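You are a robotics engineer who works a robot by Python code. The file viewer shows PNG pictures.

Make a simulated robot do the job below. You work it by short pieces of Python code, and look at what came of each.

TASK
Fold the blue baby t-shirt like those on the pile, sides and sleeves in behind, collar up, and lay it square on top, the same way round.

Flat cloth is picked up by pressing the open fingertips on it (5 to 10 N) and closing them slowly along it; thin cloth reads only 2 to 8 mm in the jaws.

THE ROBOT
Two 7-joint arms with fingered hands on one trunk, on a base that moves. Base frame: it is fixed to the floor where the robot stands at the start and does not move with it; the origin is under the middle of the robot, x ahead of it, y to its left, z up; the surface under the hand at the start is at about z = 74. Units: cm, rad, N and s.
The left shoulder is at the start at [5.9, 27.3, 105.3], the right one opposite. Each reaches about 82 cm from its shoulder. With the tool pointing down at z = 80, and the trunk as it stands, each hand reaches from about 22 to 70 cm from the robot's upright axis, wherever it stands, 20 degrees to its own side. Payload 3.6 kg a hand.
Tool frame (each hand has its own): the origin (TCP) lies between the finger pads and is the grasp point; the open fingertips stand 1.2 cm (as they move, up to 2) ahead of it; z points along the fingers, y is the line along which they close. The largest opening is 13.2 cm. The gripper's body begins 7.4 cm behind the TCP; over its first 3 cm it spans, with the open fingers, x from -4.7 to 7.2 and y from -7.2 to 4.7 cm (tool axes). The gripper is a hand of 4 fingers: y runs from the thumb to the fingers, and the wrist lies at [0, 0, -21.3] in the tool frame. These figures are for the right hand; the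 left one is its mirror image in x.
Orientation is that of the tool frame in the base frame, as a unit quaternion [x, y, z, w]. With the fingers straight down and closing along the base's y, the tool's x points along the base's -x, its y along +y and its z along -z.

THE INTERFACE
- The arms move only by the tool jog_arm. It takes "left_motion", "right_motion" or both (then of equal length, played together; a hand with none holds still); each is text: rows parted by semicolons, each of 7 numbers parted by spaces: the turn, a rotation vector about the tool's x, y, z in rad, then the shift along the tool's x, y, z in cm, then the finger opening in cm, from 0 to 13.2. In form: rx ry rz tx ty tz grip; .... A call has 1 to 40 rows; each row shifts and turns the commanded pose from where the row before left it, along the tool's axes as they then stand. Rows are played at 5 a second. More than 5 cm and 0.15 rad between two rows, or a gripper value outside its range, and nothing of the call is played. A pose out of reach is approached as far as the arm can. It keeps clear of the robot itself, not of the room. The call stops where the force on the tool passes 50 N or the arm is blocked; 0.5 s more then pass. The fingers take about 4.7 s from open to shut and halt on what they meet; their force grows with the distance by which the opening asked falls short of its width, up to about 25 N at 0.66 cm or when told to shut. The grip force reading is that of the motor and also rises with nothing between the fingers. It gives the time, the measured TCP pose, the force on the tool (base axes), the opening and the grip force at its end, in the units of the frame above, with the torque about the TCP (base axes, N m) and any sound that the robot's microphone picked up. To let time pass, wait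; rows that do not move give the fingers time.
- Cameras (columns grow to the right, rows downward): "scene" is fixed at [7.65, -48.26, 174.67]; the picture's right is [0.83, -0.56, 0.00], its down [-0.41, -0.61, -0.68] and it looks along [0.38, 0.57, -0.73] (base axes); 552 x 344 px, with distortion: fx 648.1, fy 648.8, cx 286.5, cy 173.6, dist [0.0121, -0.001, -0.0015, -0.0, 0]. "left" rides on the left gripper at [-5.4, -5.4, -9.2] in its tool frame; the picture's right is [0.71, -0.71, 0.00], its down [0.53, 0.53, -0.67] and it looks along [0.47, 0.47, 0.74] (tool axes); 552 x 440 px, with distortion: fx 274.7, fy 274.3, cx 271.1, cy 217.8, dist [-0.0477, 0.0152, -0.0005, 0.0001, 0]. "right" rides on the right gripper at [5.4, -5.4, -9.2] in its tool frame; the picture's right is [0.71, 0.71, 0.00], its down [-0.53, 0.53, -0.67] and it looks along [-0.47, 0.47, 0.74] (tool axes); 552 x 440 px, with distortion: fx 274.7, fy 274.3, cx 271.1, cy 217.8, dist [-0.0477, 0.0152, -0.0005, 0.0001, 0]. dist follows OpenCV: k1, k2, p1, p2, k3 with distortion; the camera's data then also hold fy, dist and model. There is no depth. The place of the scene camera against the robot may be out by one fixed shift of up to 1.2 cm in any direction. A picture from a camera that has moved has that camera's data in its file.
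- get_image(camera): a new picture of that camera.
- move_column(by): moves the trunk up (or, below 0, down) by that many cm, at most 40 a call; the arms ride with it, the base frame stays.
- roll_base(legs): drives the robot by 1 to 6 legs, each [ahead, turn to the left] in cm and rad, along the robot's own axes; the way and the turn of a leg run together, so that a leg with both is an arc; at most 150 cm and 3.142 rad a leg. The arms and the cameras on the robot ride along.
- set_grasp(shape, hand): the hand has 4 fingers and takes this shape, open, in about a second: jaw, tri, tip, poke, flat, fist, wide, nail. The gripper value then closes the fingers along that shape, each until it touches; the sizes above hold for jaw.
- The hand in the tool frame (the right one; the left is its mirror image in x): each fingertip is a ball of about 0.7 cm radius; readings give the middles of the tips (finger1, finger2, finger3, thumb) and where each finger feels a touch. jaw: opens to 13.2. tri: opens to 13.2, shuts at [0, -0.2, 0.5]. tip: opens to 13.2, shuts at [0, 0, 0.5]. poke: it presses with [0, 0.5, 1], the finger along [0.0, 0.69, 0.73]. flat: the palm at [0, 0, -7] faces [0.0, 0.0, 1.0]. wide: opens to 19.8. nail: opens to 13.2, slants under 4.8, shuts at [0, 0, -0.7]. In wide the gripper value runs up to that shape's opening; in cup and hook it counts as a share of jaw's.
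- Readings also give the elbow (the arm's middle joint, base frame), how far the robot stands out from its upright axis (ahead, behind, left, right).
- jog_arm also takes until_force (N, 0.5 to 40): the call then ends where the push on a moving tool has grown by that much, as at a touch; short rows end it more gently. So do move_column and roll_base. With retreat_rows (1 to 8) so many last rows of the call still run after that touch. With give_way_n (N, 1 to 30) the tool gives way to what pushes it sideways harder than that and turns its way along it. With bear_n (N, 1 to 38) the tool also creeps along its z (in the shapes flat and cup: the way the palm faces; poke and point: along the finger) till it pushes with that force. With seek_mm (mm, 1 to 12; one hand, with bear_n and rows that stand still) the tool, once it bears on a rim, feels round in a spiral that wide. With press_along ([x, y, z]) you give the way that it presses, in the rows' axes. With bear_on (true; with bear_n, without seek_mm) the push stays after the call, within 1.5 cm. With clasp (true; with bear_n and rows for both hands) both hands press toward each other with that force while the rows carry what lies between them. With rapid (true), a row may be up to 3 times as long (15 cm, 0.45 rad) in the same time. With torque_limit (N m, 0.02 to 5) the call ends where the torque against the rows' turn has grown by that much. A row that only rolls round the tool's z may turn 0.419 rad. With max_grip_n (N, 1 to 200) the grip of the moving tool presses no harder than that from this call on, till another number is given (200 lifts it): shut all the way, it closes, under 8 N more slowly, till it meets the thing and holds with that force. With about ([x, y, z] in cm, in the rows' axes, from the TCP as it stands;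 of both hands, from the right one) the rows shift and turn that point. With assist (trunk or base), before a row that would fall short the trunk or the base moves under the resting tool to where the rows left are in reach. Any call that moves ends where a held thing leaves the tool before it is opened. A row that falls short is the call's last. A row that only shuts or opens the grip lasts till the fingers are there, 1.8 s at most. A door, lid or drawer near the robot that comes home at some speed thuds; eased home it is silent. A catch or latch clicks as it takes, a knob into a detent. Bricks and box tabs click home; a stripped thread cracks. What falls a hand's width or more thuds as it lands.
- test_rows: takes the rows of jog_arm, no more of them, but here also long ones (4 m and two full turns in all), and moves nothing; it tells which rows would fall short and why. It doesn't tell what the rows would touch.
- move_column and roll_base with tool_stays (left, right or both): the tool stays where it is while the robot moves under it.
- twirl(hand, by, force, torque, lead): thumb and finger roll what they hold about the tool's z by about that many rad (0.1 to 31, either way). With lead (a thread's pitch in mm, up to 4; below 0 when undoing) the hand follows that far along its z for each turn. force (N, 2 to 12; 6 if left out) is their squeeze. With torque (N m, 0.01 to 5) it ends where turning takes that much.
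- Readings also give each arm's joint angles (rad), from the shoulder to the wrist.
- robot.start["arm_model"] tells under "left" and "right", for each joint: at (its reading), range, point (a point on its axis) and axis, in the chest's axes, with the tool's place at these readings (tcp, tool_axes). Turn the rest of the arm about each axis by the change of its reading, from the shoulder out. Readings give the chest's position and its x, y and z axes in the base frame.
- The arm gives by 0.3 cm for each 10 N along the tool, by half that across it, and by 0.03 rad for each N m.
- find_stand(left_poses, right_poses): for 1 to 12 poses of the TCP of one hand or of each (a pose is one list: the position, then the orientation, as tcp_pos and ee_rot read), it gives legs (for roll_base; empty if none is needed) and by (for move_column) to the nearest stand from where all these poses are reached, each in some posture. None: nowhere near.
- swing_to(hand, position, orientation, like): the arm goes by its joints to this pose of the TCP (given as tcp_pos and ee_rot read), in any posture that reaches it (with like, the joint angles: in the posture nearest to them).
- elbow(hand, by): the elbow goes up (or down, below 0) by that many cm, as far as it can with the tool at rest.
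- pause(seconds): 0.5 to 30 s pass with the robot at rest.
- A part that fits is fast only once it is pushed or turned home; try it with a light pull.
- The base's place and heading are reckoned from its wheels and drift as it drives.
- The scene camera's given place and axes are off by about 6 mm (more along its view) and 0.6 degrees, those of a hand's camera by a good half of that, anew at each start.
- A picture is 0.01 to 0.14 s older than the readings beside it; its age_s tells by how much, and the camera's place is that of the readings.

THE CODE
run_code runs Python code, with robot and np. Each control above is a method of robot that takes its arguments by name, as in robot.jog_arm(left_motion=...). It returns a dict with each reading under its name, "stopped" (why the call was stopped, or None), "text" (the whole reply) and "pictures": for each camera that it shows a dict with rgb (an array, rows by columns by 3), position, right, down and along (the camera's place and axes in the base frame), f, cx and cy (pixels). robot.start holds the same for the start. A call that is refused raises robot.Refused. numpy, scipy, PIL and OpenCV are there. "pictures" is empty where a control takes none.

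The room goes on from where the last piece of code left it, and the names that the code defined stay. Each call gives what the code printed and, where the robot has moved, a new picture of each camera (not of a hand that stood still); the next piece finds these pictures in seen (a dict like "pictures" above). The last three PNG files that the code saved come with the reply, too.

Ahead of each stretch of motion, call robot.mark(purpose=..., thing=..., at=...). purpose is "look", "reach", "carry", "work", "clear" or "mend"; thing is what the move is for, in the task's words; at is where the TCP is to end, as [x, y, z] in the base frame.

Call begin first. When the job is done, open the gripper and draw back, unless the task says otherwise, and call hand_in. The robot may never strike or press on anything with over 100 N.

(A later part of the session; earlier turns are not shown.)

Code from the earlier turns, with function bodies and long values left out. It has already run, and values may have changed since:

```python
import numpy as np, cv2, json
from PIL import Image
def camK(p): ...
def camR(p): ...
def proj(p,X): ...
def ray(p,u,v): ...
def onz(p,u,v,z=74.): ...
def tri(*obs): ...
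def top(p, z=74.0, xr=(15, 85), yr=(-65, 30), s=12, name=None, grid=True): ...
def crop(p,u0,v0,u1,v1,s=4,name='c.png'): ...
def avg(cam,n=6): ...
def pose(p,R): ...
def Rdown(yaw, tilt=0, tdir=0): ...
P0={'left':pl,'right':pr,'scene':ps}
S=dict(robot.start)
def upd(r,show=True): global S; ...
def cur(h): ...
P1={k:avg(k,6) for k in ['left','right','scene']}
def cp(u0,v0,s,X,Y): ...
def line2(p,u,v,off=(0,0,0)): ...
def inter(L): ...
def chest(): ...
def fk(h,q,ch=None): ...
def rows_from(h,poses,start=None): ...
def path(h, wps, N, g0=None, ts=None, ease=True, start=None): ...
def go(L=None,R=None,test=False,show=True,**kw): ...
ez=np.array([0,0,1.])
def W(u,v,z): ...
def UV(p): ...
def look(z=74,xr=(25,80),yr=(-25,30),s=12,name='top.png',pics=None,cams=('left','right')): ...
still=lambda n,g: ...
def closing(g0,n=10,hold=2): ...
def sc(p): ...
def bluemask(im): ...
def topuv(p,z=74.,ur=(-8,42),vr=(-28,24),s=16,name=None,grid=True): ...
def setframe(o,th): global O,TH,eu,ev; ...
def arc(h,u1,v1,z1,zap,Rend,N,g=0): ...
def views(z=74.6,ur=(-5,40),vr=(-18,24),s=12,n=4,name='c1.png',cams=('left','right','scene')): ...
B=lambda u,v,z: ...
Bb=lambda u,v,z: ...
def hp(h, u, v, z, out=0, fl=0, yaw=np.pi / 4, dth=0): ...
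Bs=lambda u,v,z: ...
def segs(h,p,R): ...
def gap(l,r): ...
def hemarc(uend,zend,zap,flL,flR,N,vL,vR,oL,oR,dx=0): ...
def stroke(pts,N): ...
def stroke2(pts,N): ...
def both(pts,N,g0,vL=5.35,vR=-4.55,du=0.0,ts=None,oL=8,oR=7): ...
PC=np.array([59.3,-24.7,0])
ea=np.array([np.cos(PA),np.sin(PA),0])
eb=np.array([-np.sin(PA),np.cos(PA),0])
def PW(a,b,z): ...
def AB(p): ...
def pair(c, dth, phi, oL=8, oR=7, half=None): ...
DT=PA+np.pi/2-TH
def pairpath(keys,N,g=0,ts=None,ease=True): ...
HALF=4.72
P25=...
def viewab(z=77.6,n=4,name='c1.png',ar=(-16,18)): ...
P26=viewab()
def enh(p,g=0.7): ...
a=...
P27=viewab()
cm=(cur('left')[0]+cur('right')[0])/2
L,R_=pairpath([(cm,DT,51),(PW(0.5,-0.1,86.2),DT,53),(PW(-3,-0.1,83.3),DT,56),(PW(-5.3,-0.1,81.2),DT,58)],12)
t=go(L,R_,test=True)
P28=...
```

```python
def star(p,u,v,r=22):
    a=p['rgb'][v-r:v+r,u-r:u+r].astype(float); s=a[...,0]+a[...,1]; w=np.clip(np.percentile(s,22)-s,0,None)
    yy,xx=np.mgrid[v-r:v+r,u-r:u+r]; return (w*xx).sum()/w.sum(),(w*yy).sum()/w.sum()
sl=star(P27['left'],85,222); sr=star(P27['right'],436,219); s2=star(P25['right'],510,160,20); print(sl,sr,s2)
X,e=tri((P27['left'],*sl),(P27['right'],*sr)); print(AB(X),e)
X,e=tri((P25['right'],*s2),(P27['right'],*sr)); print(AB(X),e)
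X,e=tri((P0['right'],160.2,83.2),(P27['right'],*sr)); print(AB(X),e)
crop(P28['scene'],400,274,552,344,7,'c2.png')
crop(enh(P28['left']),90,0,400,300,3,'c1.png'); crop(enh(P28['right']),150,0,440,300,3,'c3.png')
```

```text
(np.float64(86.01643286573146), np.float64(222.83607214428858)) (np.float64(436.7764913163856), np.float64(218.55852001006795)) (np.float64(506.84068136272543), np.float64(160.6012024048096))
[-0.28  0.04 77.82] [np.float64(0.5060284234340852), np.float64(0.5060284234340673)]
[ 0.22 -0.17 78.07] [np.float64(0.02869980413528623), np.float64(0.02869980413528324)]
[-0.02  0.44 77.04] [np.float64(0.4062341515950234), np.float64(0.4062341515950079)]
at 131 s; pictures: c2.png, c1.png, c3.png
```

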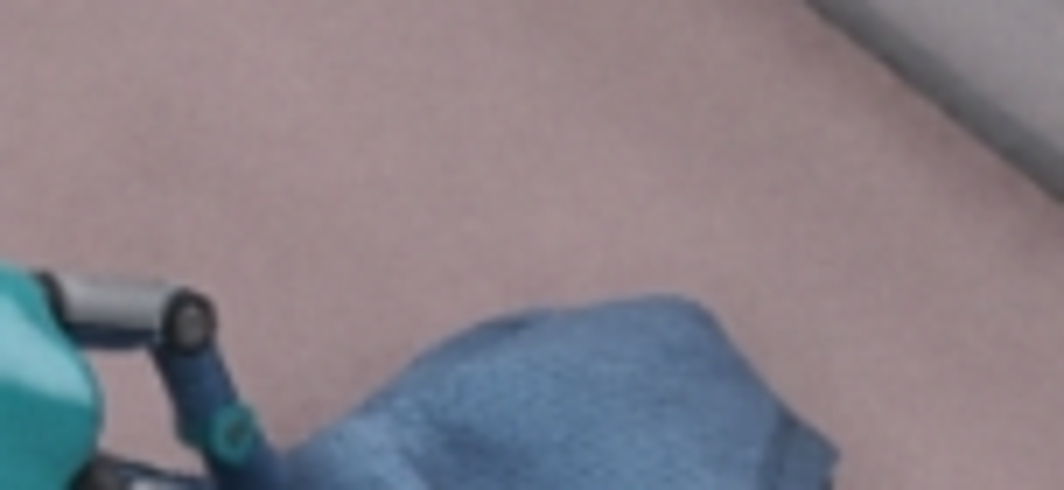

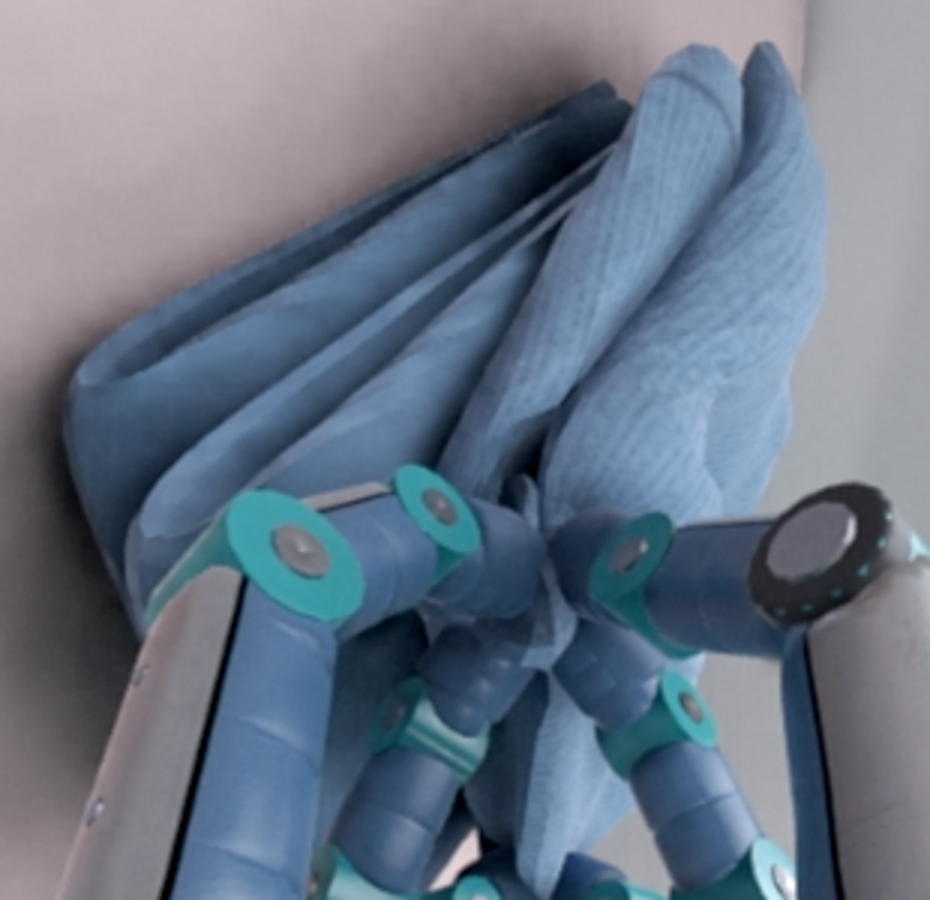

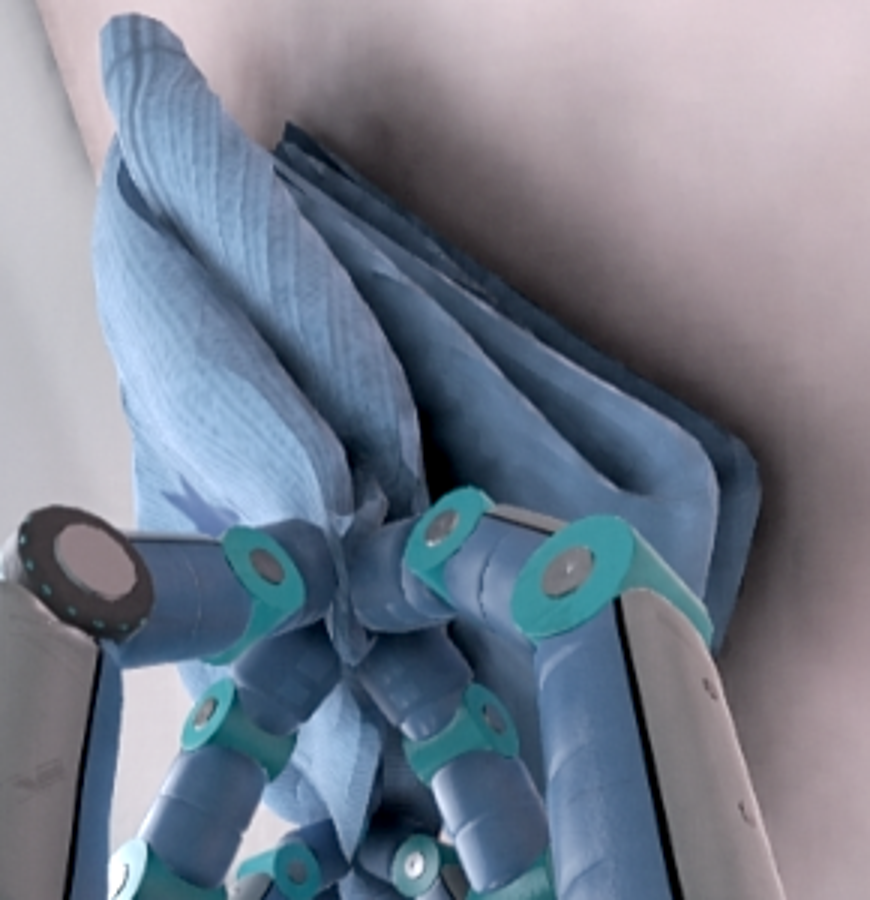

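```python
s_=sc(P28['scene'])
for z in (79,80,81): print(z,'neck',AB(onz(s_,*cp(400,274,7,838,455),z)),'shoulder',AB(onz(s_,*cp(400,274,7,690,298),z)),'left cam shoulder',AB(onz(P28['left'],*cp(90,0,3,765,42),z)),'hem',AB(onz(P28['left'],*cp(90,0,3,695,45),z)),'hem R',AB(onz(P28['right'],*cp(150,0,3,130,15),z)))
crop(P1['scene'],400,274,552,344,7,'c2.png')
print('pile in scene',AB(onz(sc(P1['scene']),489,329.5,77.6)),AB(onz(sc(P1['scene']),506,339.5,77.6)))
```

```text
79 neck [10.08  3.46 79.  ] shoulder [ 8.79  8.12 79.  ] left cam shoulder [ 5.98  9.28 79.  ] hem [ 2.7   9.84 79.  ] hem R [  6.63 -10.06  79.  ]
80 neck [ 9.55  3.04 80.  ] shoulder [ 8.27  7.65 80.  ] left cam shoulder [ 3.19  9.92 80.  ] hem [ 0.42 10.39 80.  ] hem R [  3.75 -10.62  80.  ]
81 neck [ 9.02  2.62 81.  ] shoulder [ 7.75  7.18 81.  ] left cam shoulder [ 0.4  10.55 81.  ] hem [-1.87 10.94 81.  ] hem R [  0.87 -11.17  81.  ]
pile in scene [ 6.81  6.91 77.6 ] [ 8.63  4.48 77.6 ]
at 131 s; pictures: c2.png
```

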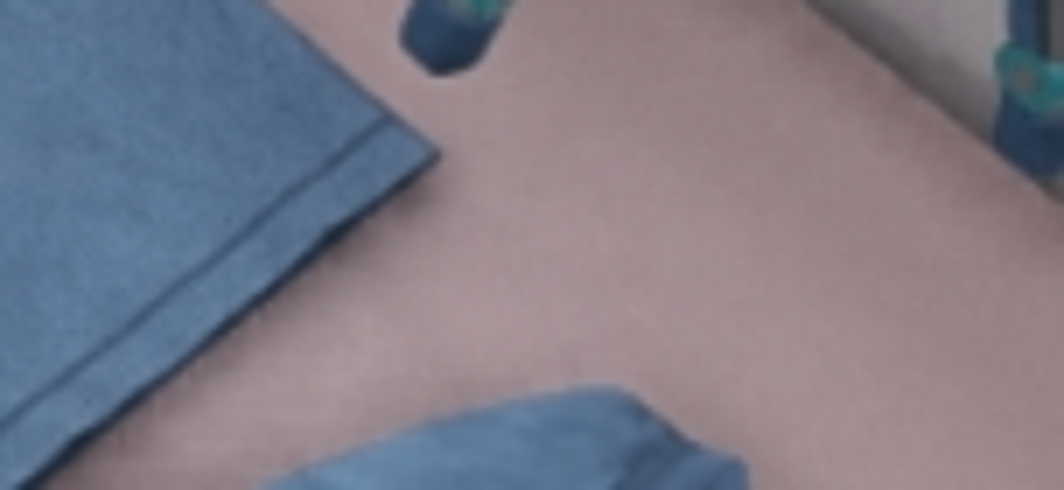

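```python
cm=(cur('left')[0]+cur('right')[0])/2
L,R_=pairpath([(cm,DT,58),(PW(-7.05,0.0,80.0),DT,60)],5)
t=go(L,R_,test=True)
if 'every row' in t['text']:
    r=go(L,R_)
    P29=viewab(z=78.5)
    s_=sc(P29['scene']); crop(P29['scene'],400,274,552,344,7,'c2.png')
```

```text
left hand would fall short: row 2, 4 (row 2: joint 5, 7 at its end (1 is at the shoulder); short by 0.7 cm and 0.017 rad; another posture of the arm reaches the last pose; with assist the robot looks for a place from which the rows are in reach)
left fingertips at the last pose, as now bent (base frame): [[54.1, -17.4, 79.2], [53.5, -18.7, 79.2], [54.1, -18.7, 80.4], [54.8, -17.6, 80.3]]
right fingertips at the last pose, as now bent (base frame): [[50.9, -27.4, 79.4], [51.1, -26.1, 79.2], [51.6, -26.5, 80.4], [51.5, -27.7, 80.4]]
at 131 s; pictures: scene
```

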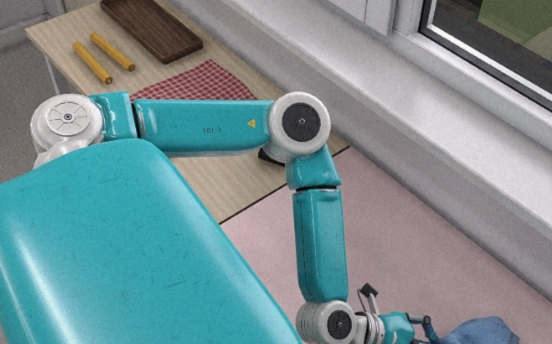

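```python
print(S['left_joint angles'],S['right_joint angles'])
for phi,phi2 in [(56,54),(54,50),(52,46),(50,42)]:
    L,R_=pairpath([(cm,DT,58),(PW(-7.05,0.0,80.0),DT,phi)],5)
    L2,R2=pairpath([(PW(-7.05,0,80.0),DT,phi),(PW(-7.4,0.0,80.5),DT,phi),(PW(-11,0.0,81.0),DT,phi2)],6,g=3.0)
    r=robot.test_rows(left_motion=rows_from('left',L+L2),right_motion=rows_from('right',R_+R2))
    print(phi,phi2,[x[:200] for x in r['text'].split('\n') if 'fingertips' not in x])
```

```text
[1.606, 0.024, -1.934, 1.695, -2.861, 1.271, 3.007] [1.026, 0.838, -1.778, 2.368, -0.115, -1.822, -0.215]
56 54 ['every row is in reach']
54 50 ['every row is in reach']
52 46 ['every row is in reach']
50 42 ['every row is in reach']
at 131 s; pictures: scene
```

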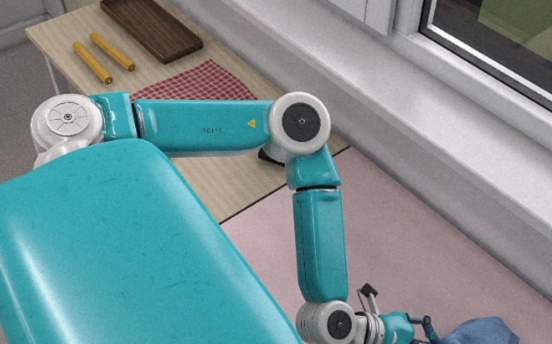

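```python
L,R_=pairpath([(cm,DT,58),(PW(-7.05,0.0,80.0),DT,55)],5)
r=go(L,R_)
P29=viewab(z=78.5); crop(P29['scene'],400,274,552,344,7,'c2.png')
print(AB(cur('left')[0]),AB(cur('right')[0]))
```

```text
stopped: None clock 132.0
left [54.04, -18.02, 79.87] q [0.736, -0.49, 0.465, -0.049] F [0.4, -0.7, 0.0] open 1.88 gf 24.6
right [51.14, -26.93, 80.01] q [-0.233, 0.852, -0.196, 0.427] F [0.7, -0.2, 0.0] open 1.82 gf 24.7
[-7.07  4.73 79.87] [-7.07 -4.64 80.01]
at 140 s; pictures: scene, right, left, c1.png, c2.png
```

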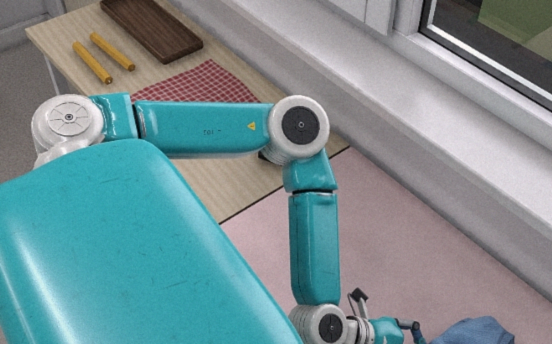

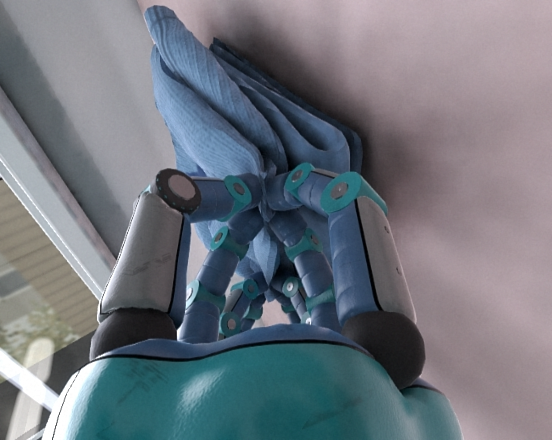

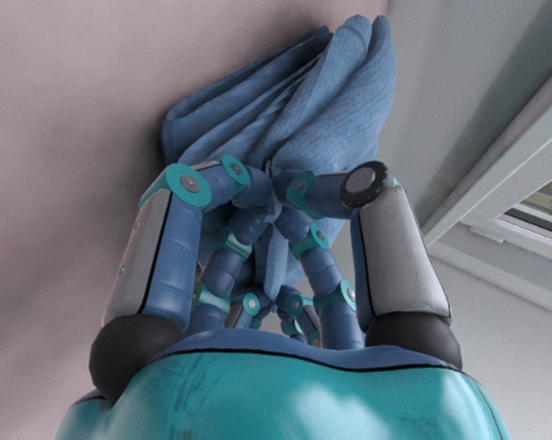

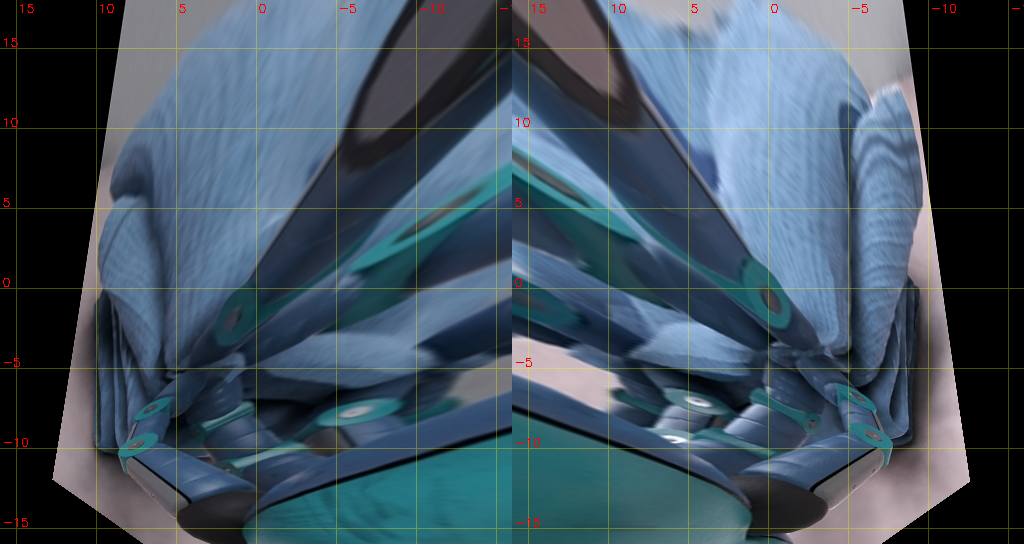

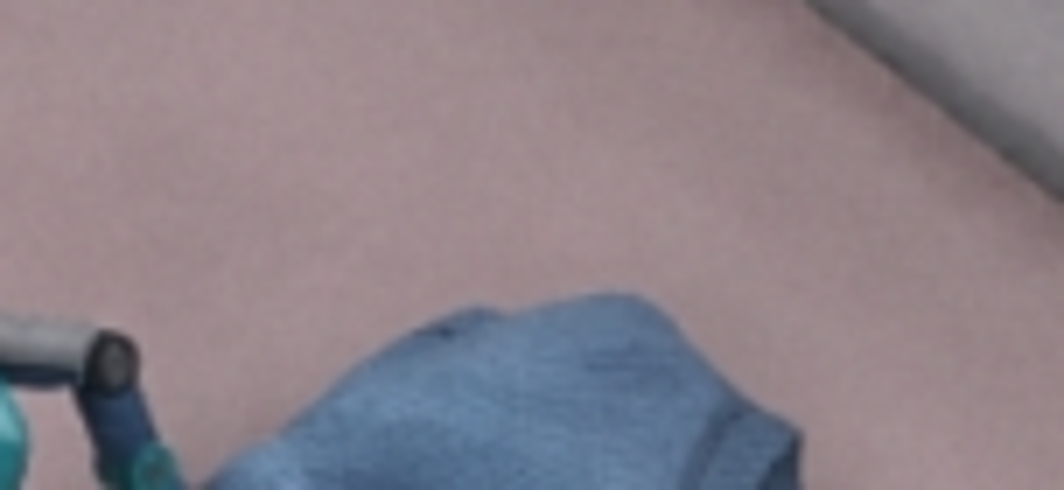

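```python
seq=[(-7.05,80.0,55,1.6),(-7.05,80.1,55,2.1),(-7.05,80.25,55,2.6),(-7.1,80.4,55,3.0),(-7.4,80.45,55,3.0),(-8.1,80.45,54,3.0),(-9.0,80.5,53,3.0),(-10.0,80.7,51,3.0),(-10.8,81.2,49,3.0)]
L=[];R_=[]
for i,(a,z,phi,g) in enumerate(seq):
    l,r_=pair(PW(a,0,z),DT,phi,half=HALF+min(i,3)*0.12); L.append((*l,g)); R_.append((*r_,g))
t=go(L,R_,test=True)
if 'every row' in t['text']:
    robot.mark(purpose='clear',thing='blue baby t-shirt: let go on the pile',at=list(map(float,L[-1][0])))
    r=go(L,R_)
    P30=viewab(z=79); crop(P30['scene'],400,274,552,344,7,'c2.png')
```

```text
every row is in reach
left fingertips at the last pose, as now bent (base frame): [[50.5, -15.8, 80.6], [49.9, -17.1, 80.6], [50.8, -17.2, 81.6], [51.4, -16.1, 81.5]]
right fingertips at the last pose, as now bent (base frame): [[47.1, -26.6, 80.6], [47.3, -25.3, 80.5], [48.1, -25.8, 81.6], [47.9, -27.0, 81.5]]
stopped: None clock 145.8
left [50.55, -16.47, 81.13] q [0.759, -0.499, 0.417, -0.034] F [0.0, -0.4, -0.5] open 3.08 gf 0.0
right [47.49, -26.21, 81.22] q [-0.236, 0.878, -0.168, 0.381] F [0.2, -0.3, -0.2] open 3.1 gf 0.1
at 146 s; pictures: scene, right, left, c1.png, c2.png
```

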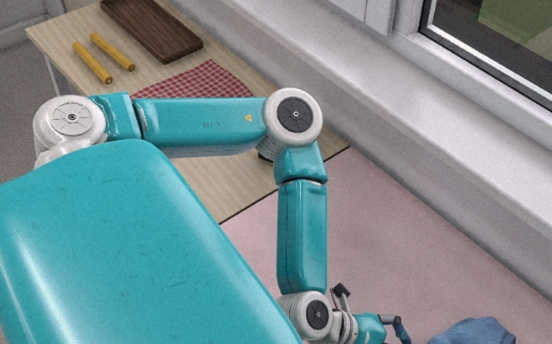

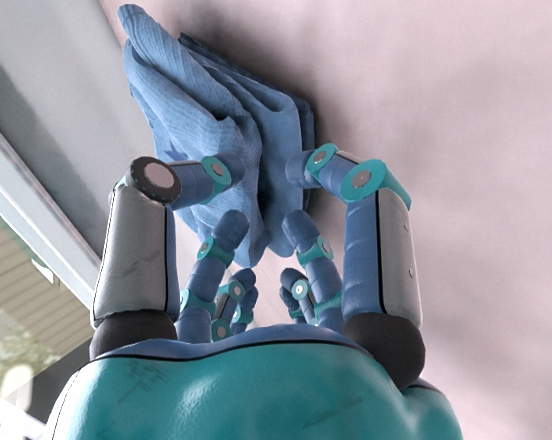

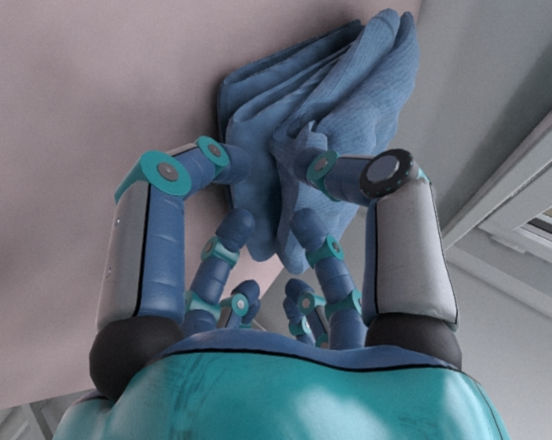

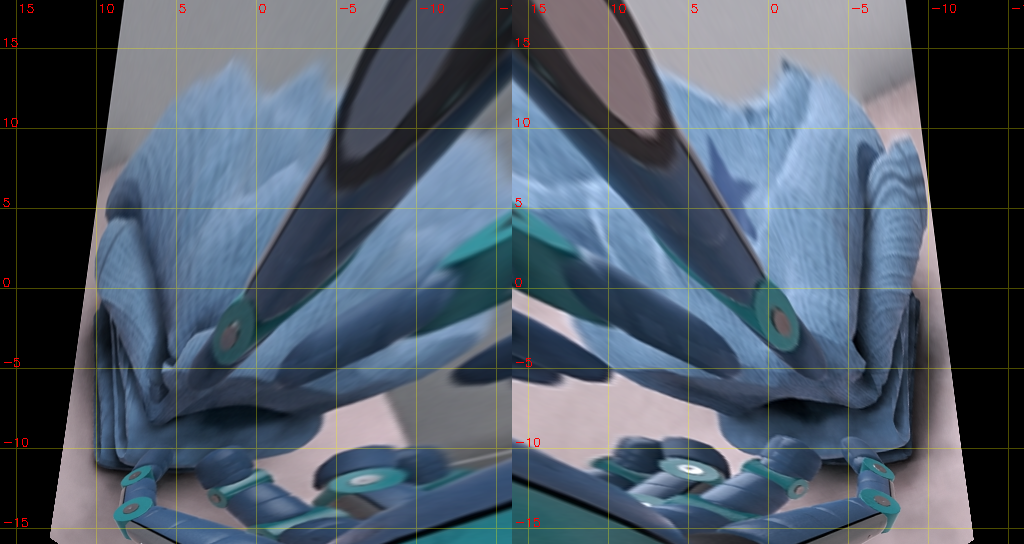

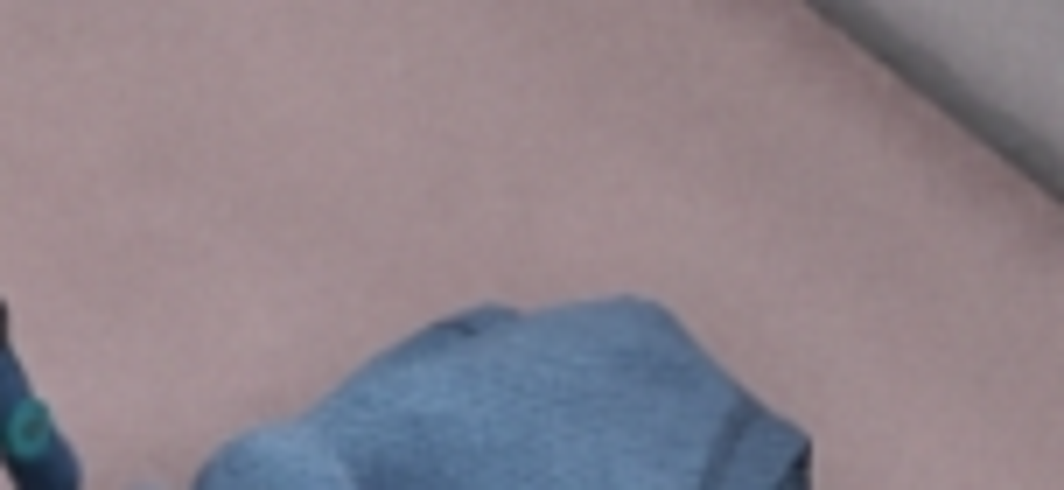

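```python
lf,rf=pair(PW(-4.5,0,95),DT,12,oL=0,oR=0,half=11.5)
lm,rm=pair(PW(-10.5,0,86.5),DT,36,oL=5,oR=5,half=7.5)
L=path('left',[(*lm,5.0),(*lf,13.2)],16,g0=3.0); R_=path('right',[(*rm,5.0),(*rf,13.2)],16,g0=3.0)
t=go(L,R_,test=True)
if 'every row' in t['text']:
    robot.mark(purpose='clear',thing='blue baby t-shirt: hands off the pile',at=list(map(float,L[-1][0])))
    r=go(L,R_)
    P31=viewab(z=79,n=6)
    crop(P31['left'],120,50,420,320,3,'c2.png'); crop(P31['right'],120,50,420,320,3,'c3.png')
```

```text
right hand would fall short: row 3, 4, 5, 6, 7, 8, 9, 10, 11, 12, 13, 14, 15 (row 3: joint 3, 4 at its end (1 is at the shoulder); short by 0.9 cm and 0.035 rad; another posture of the arm reaches the last pose; with assist the robot looks for a place from which the rows are in reach)
left fingertips at the last pose, as now bent (base frame): [[57.8, -10.5, 94.2], [56.8, -13.4, 94.2], [59.7, -14.4, 94.9], [60.7, -11.4, 94.9]]
right fingertips at the last pose, as now bent (base frame): [[49.7, -35.3, 94.2], [50.7, -32.4, 94.2], [53.5, -33.2, 94.8], [52.6, -36.2, 94.8]]
at 146 s; pictures: scene
```

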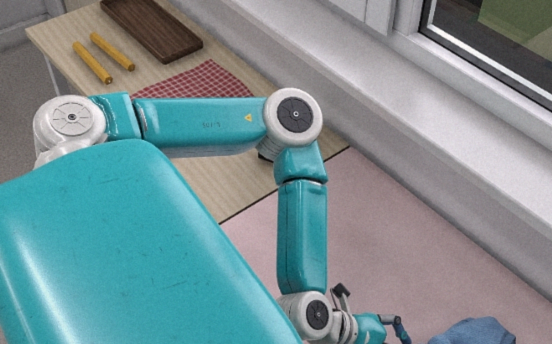

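```python
for am,zm,pm_,af,pf in [(-10.3,84.5,27,-3,5),(-10,84.3,20,-2,0),(-9,85,20,-1,0)]:
    lf,rf=pair(PW(af,0,95),DT,pf,oL=0,oR=0,half=11.5)
    lm,rm=pair(PW(am,0,zm),DT,pm_,oL=5,oR=5,half=6.8)
    L=path('left',[(*lm,4.5),(*lf,13.2)],17,g0=3.0,ts=[0,.3,1]); R_=path('right',[(*rm,4.5),(*rf,13.2)],17,g0=3.0,ts=[0,.3,1])
    t=go(L,R_,test=True)
    if 'every row' in t['text']: break
if 'every row' in t['text']:
    robot.mark(purpose='clear',thing='blue baby t-shirt: hands off the pile',at=list(map(float,L[-1][0])))
    r=go(L,R_)
    P31=viewab(z=79,n=6)
    crop(P31['left'],120,50,420,320,3,'c2.png'); crop(P31['right'],120,50,420,320,3,'c3.png')
```

```text
right hand would fall short: row 4, 5, 6, 7, 8, 9, 10, 11, 12, 13, 15 (row 4: joint 3, 4 at its end (1 is at the shoulder); short by 0.8 cm and 0.07 rad; another posture of the arm reaches the last pose; with assist the robot looks for a place from which the rows are in reach)
left fingertips at the last pose, as now bent (base frame): [[59.1, -10.9, 94.5], [58.2, -13.8, 94.5], [61.1, -14.8, 94.7], [62.1, -11.8, 94.7]]
right fingertips at the last pose, as now bent (base frame): [[51.0, -35.7, 94.4], [52.0, -32.8, 94.3], [54.9, -33.7, 94.6], [54.0, -36.7, 94.6]]
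every row is in reach
left fingertips at the last pose, as now bent (base frame): [[60.0, -11.2, 94.6], [59.0, -14.2, 94.6], [62.0, -15.1, 94.6], [63.0, -12.2, 94.6]]
right fingertips at the last pose, as now bent (base frame): [[51.9, -36.0, 94.5], [52.9, -33.1, 94.5], [55.8, -34.0, 94.4], [54.9, -37.0, 94.5]]
stopped: None clock 149.8
left [60.97, -13.12, 95.05] q [0.851, -0.525, 0.0, 0.003] F [0.4, -0.2, -0.1] open 13.05 gf 0.0
right [53.89, -35.05, 94.98] q [-0.233, 0.973, -0.001, -0.001] F [0.3, -0.3, -0.1] open 13.19 gf 0.0
at 150 s; pictures: scene, right, left, c1.png, c2.png, c3.png
```

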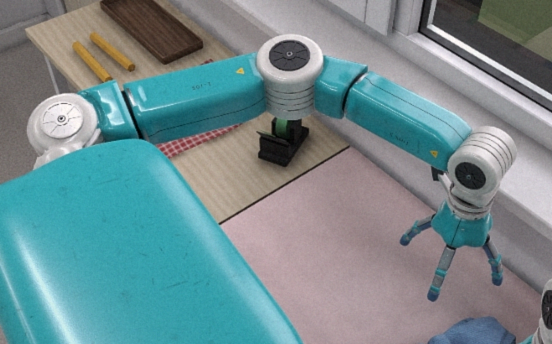

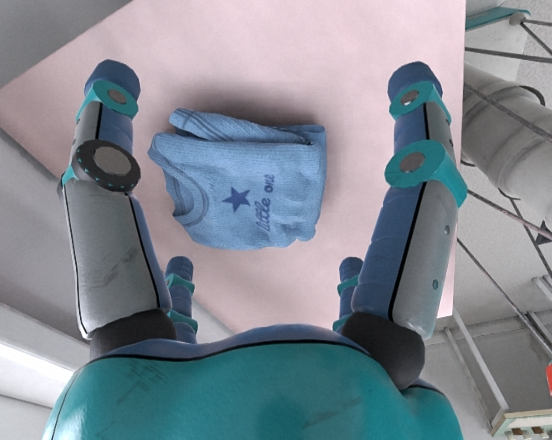

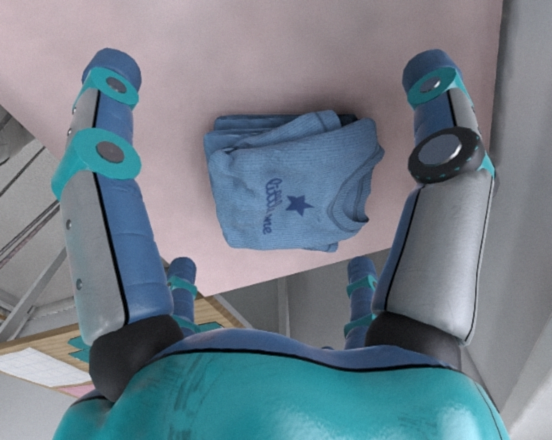

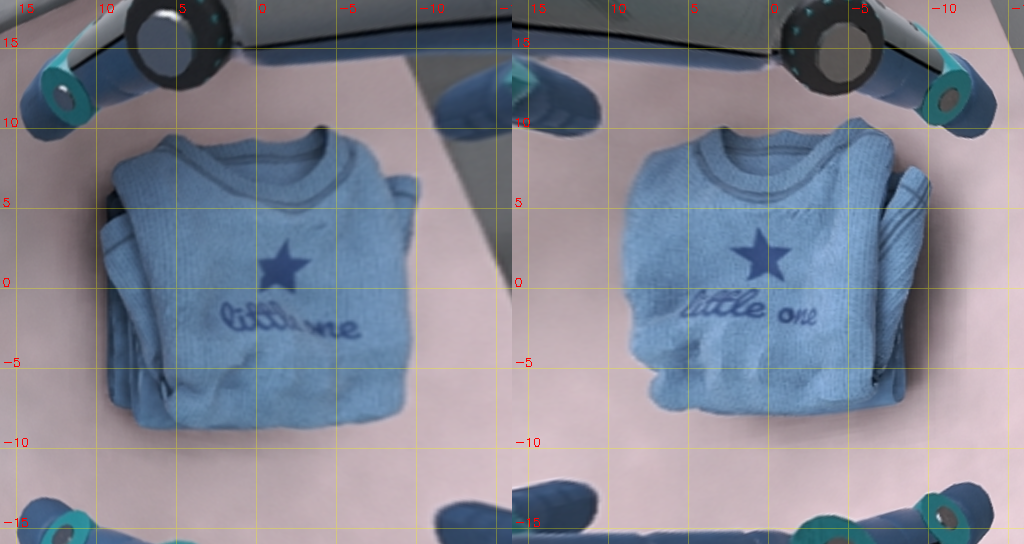

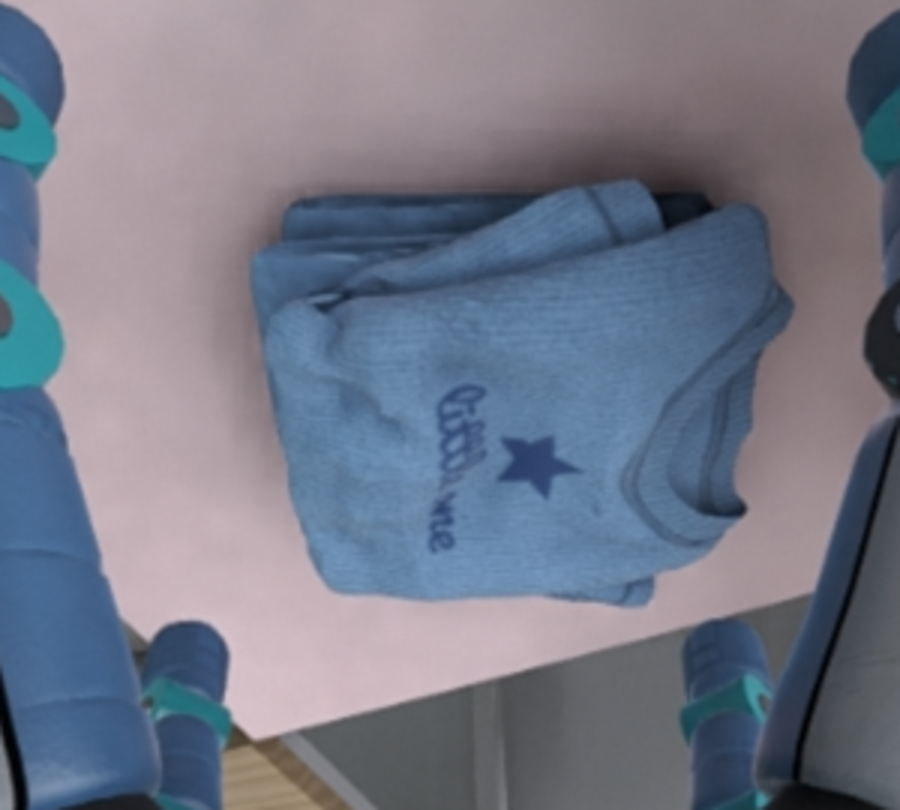

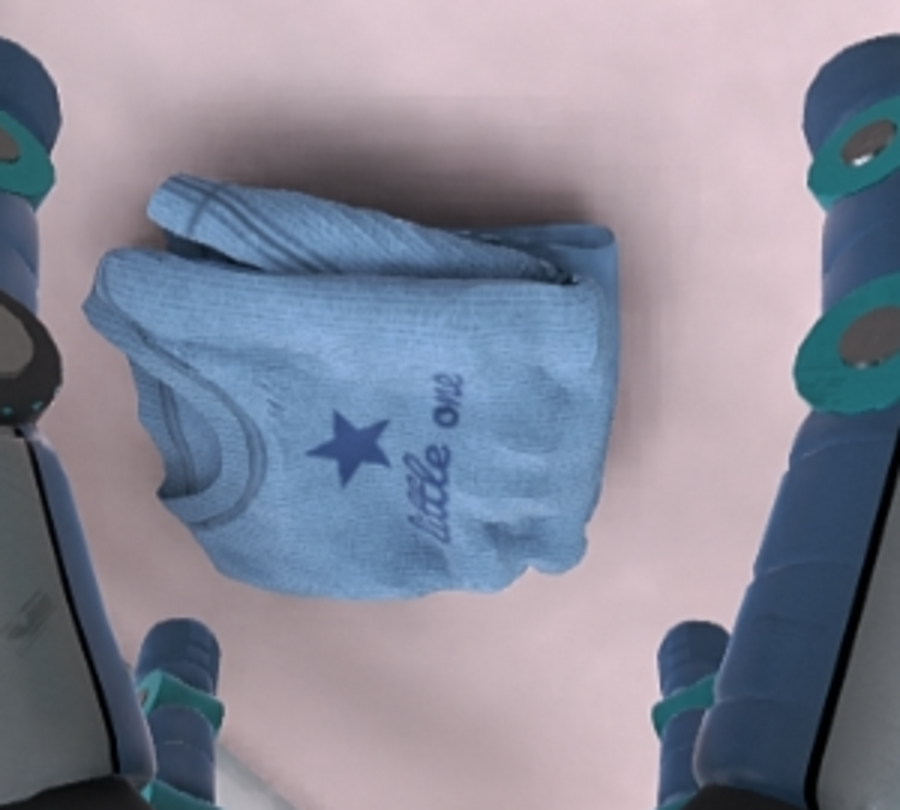

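```python
A=P31['left'];Bq=P31['right']; c=lambda X,Y: cp(120,50,3,X,Y)
for nm,a,b in [('star',(535,465),(352,448)),('star tip',(585,469),(303,455)),('neckL',(792,305),(160,492)),('neckR',(745,512),(85,308)),('collar low',(622,480),(265,450)),('hemR',(652,590),(160,195)),('e',(445,548),(455,378)),('l',(440,400),(412,540)),('foldL',(280,320),(580,555)),('foldR',(330,590),(600,290))]:
    X,e=tri((A,*c(*a)),(Bq,*c(*b))); print(nm,AB(X),np.round(e,2))
s_=sc(P31['scene'])
X,e=tri((A,*c(650,195)),(s_,*cp(400,274,7,505,310))); print('hemL',AB(X),e)
X,e=tri((A,*c(640,182)),(P30['left'],388,9)); print('hemL2',AB(X),e)
X,e=tri((Bq,*c(175,177)),(P30['right'],126,5)); print('hemR2',AB(X),e)
X,e=tri((A,*c(755,205)),(P30['left'],409,12)); print('shL',AB(X),e)
for z in (77,78): print(z,[AB(onz(A,*c(X,Y),z)) for X,Y in [(350,280),(450,243),(560,190),(640,182),(662,228)]],[AB(onz(Bq,*c(X,Y),z)) for X,Y in [(480,238),(390,215),(290,193),(180,175),(148,210)]])
print('pile bottom',[AB(onz(A,*c(X,Y),74.6)) for X,Y in [(295,200),(705,195)]],[AB(onz(Bq,*c(X,Y),z)) for X,Y,z in [(605,226,75.5),(615,240,77)]], 'pile top L',AB(onz(A,*c(255,255),77.4)))
```

```text
star [ 1.36 -0.64 80.23] [0.36 0.36]
star tip [ 3.16 -0.59 80.56] [0.32 0.32]
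neckL [10.67  4.29 76.95] [0.2 0.2]
neckR [10.83 -5.22 77.98] [0.19 0.19]
collar low [ 4.52 -0.98 80.75] [0.26 0.26]
hemR [ 7.14 -9.46 78.66] [0.04 0.04]
e [-2.25 -4.19 81.07] [0.18 0.18]
l [-1.46  3.09 81.33] [1.06 1.06]
foldL [-7.57  5.43 79.86] [0.25 0.25]
foldR [-6.99 -7.1  80.63] [0.4 0.4]
hemL [ 4.28  9.12 78.84] [np.float64(0.1784512831542989), np.float64(0.17845128315429318)]
hemL2 [ 3.87  9.46 78.21] [np.float64(0.09518976734708127), np.float64(0.09518976734708008)]
hemR2 [ 6.47 -9.93 79.02] [np.float64(0.2004337670019263), np.float64(0.20043376700193496)]
shL [ 7.67  8.74 78.31] [np.float64(0.06808023605391471), np.float64(0.06808023605391571)]
77 [array([-5.77,  5.38, 77.  ]), array([-2.17,  6.76, 77.  ]), array([ 1.51,  8.62, 77.  ]), array([ 4.14,  8.89, 77.  ]), array([ 5.13,  7.3 , 77.  ])] [array([-2.93, -7.25, 77.  ]), array([ 0.13, -8.07, 77.  ]), array([ 3.42, -8.84, 77.  ]), array([ 6.96, -9.47, 77.  ]), array([ 8.31, -8.31, 77.  ])]
78 [array([-5.63,  5.89, 78.  ]), array([-2.16,  7.22, 78.  ]), array([ 1.38,  9.01, 78.  ]), array([ 3.92,  9.27, 78.  ]), array([ 4.87,  7.74, 78.  ])] [array([-2.9 , -7.69, 78.  ]), array([ 0.05, -8.48, 78.  ]), array([ 3.22, -9.22, 78.  ]), array([ 6.63, -9.83, 78.  ]), array([ 7.93, -8.71, 78.  ])]
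pile bottom [array([-7.84,  7.37, 74.6 ]), array([ 7.13,  7.52, 74.6 ])] [array([-7.48, -7.05, 75.5 ]), array([-7.6 , -7.19, 77.  ])] pile top L [-8.93  6.56 77.4 ]
at 150 s; pictures: none, as the robot has not moved
```

```python
RLt=hp('left',0,0,0,np.radians(34),np.radians(8),dth=DT)[1]; RRt=hp('right',0,0,0,np.radians(34),np.radians(3),dth=DT)[1]
def inner(h,R,r=2.3):
    T=np.array([[r,0,.5],[0,r,.5],[-r,0,.5],[0,-r,.5]])@R.T
    sg=1 if h=='left' else -1
    idx=np.argsort(sg*(T@eb))[:2]; return T[idx].mean(0),T
oL,TL=inner('left',RLt); oR,TR=inner('right',RRt)
tl=lambda a,b,z: PW(a,b,z)-oL; tr=lambda a,b,z: PW(a,b,z)-oR
print([AB(tl(2.5,7.7,78.5)+t) for t in TL]); print([AB(tr(4.7,-7.7,78.6)+t) for t in TR])
L=path('left',[(tl(2.0,12.0,85),RLt,4.5),(tl(2.5,11.2,78.5),RLt,3.2)],20,g0=13.2,ts=[0,.68,1])
R_=path('right',[(tr(3.8,-12.3,85),RRt,4.5),(tr(4.7,-11.6,78.6),RRt,3.2)],20,g0=13.2,ts=[0,.68,1])
L2=path('left',[(tl(2.5,7.7,78.55),RLt,3.2)],8,g0=3.2,start=L[-1][:2]); R2=path('right',[(tr(4.7,-7.7,78.65),RRt,3.2)],8,g0=3.2,start=R_[-1][:2])
t=go(L+L2,R_+R2,test=True)
if 'every row' in t['text']:
    robot.mark(purpose='mend',thing='blue baby t-shirt: tuck the sides in on the pile',at=list(map(float,L2[-1][0])))
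    r=go(L,R_)
    P32=viewab(z=78.5)
```

```text
[array([ 4.11,  7.7 , 78.73]), array([ 0.89,  7.7 , 78.27]), array([ 1.14, 10.4 , 76.47]), array([ 4.36, 10.4 , 76.93])]
[array([  3.17, -10.4 ,  76.7 ]), array([ 3.08, -7.7 , 78.51]), array([ 6.32, -7.7 , 78.69]), array([  6.42, -10.4 ,  76.87])]
every row is in reach
left fingertips at the last pose, as now bent (base frame): [[61.5, -11.4, 74.1], [58.1, -19.3, 79.8], [67.9, -22.4, 81.2], [71.3, -14.5, 75.5]]
right fingertips at the last pose, as now bent (base frame): [[54.9, -37.2, 74.6], [57.3, -29.0, 80.3], [67.1, -32.2, 80.8], [64.7, -40.4, 75.1]]
stopped: None clock 154.4
left [65.77, -13.19, 77.97] q [0.804, -0.515, 0.134, 0.267] F [1.6, 0.4, 0.8] open 3.19 gf 0.1
right [59.76, -38.73, 78.09] q [-0.231, 0.928, 0.237, 0.173] F [0.2, 0.1, -0.3] open 3.29 gf 0.1
at 154 s; pictures: scene, right, left, c1.png
```

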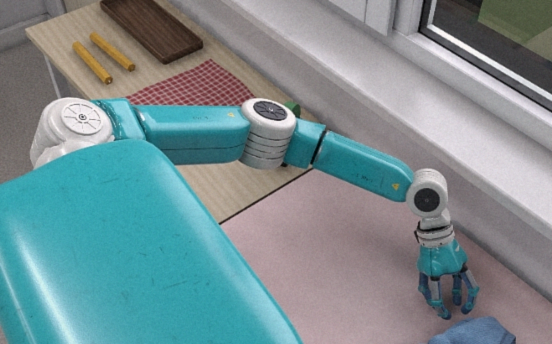

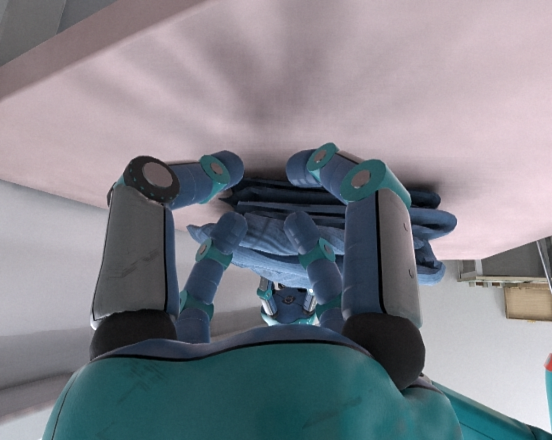

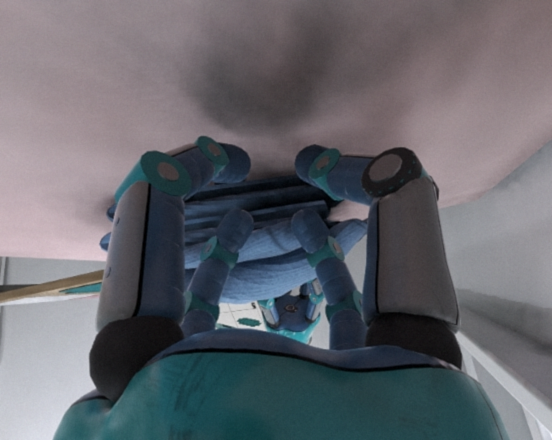

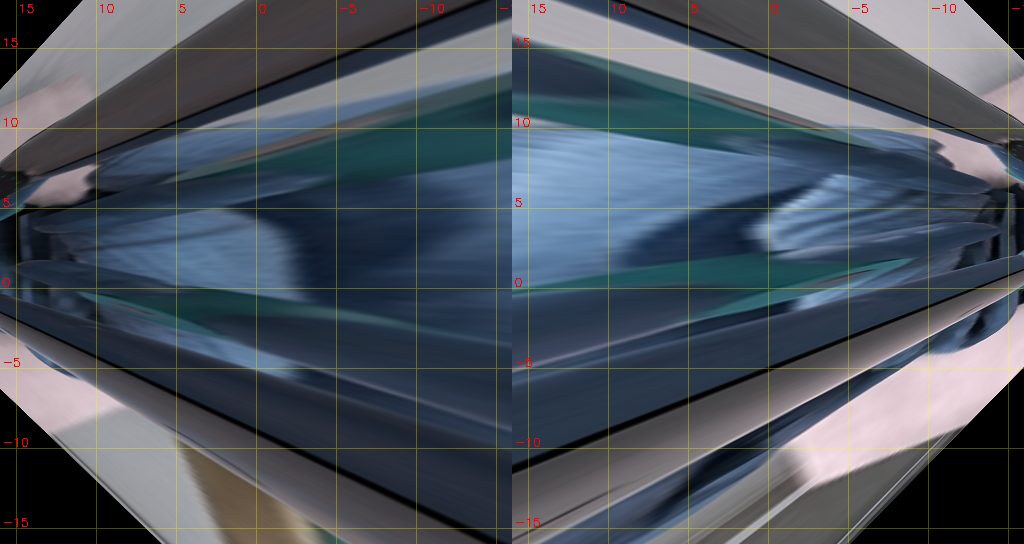

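```python
def side(p,b,ar=(-10,13),zr=(73,85),s=40,flip=False):
    H=int((zr[1]-zr[0])*s); Wd=int((ar[1]-ar[0])*s)
    zs=zr[1]-(np.arange(H)+.5)/s; As=ar[0]+(np.arange(Wd)+.5)/s
    ZZ,AA=np.meshgrid(zs,As,indexing='ij'); X=PC+AA.reshape(-1,1)*ea+b*eb+ZZ.reshape(-1,1)*ez
    uv=proj(p,X).astype(np.float32); im=cv2.remap(np.ascontiguousarray(enh(p)['rgb']),uv[:,0].reshape(H,Wd),uv[:,1].reshape(H,Wd),cv2.INTER_CUBIC)
    ov=im.copy()
    for z in range(zr[0],zr[1]+1):
        r=int((zr[1]-z)*s); cv2.line(ov,(0,r),(Wd,r),(255,255,0),1)
    im=cv2.addWeighted(ov,.3,im,.7,0)
    for z in range(zr[0],zr[1]+1): cv2.putText(im,str(z),(2,int((zr[1]-z)*s)-2),0,.45,(255,0,0),1)
    for a in range(ar[0],ar[1],2): cv2.putText(im,str(a),(int((a-ar[0])*s),H-4),0,.45,(255,0,0),1)
    return im
Image.fromarray(np.vstack([side(P32['left'],9.0),side(P32['right'],-9.3)])).save('c1.png')
```

```text
at 154 s; pictures: c1.png
```

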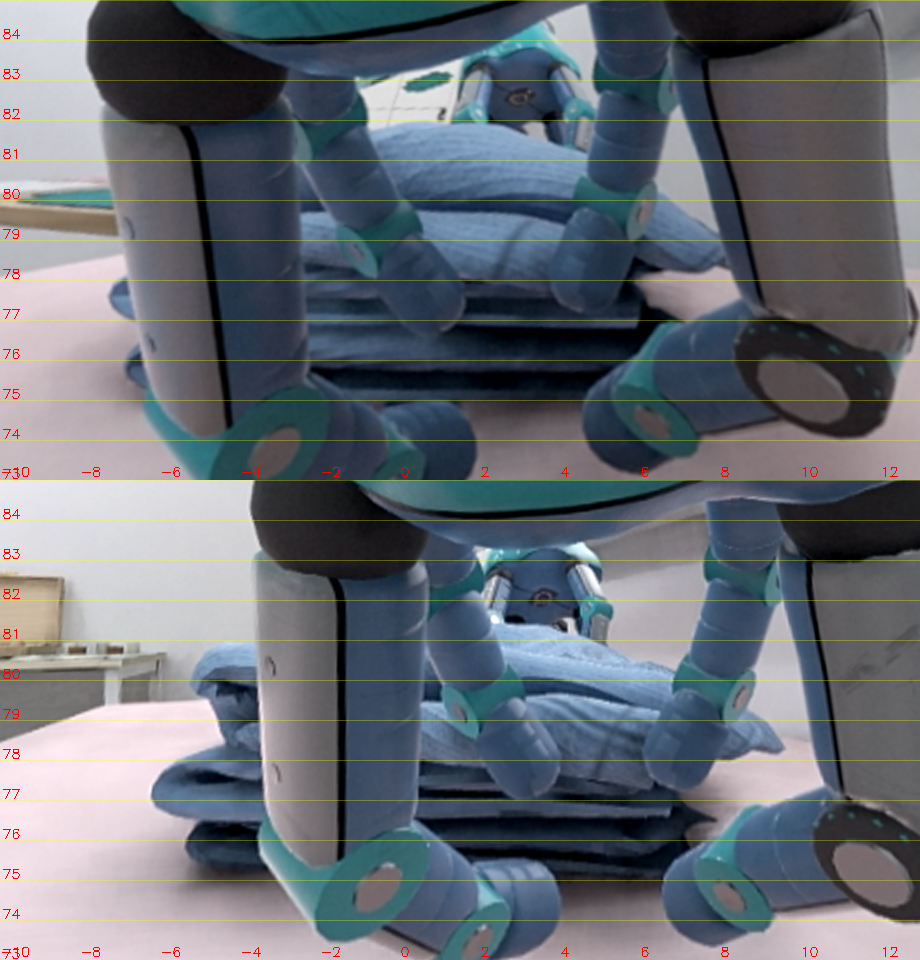

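```python
L2=path('left',[(tl(2.5,7.7,78.7),RLt,3.2)],9,g0=3.2); R2=path('right',[(tr(4.7,-7.6,78.75),RRt,3.2)],9,g0=3.2)
r=go(L2,R2)
P33={c:avg(c,4) for c in ['left','right','scene']}
Image.fromarray(np.vstack([side(P33['left'],7.3),side(P33['right'],-7.3)])).save('c1.png'); crop(P33['scene'],400,274,552,344,7,'c2.png')
```

```text
stopped: None clock 156.4
left [64.63, -16.66, 78.26] q [0.804, -0.515, 0.134, 0.267] F [1.9, 0.2, 0.5] open 3.19 gf 0.0
right [60.9, -34.98, 78.24] q [-0.231, 0.928, 0.235, 0.173] F [-0.2, -0.5, -0.1] open 3.29 gf 0.1
at 157 s; pictures: scene, right, left, c1.png, c2.png
```

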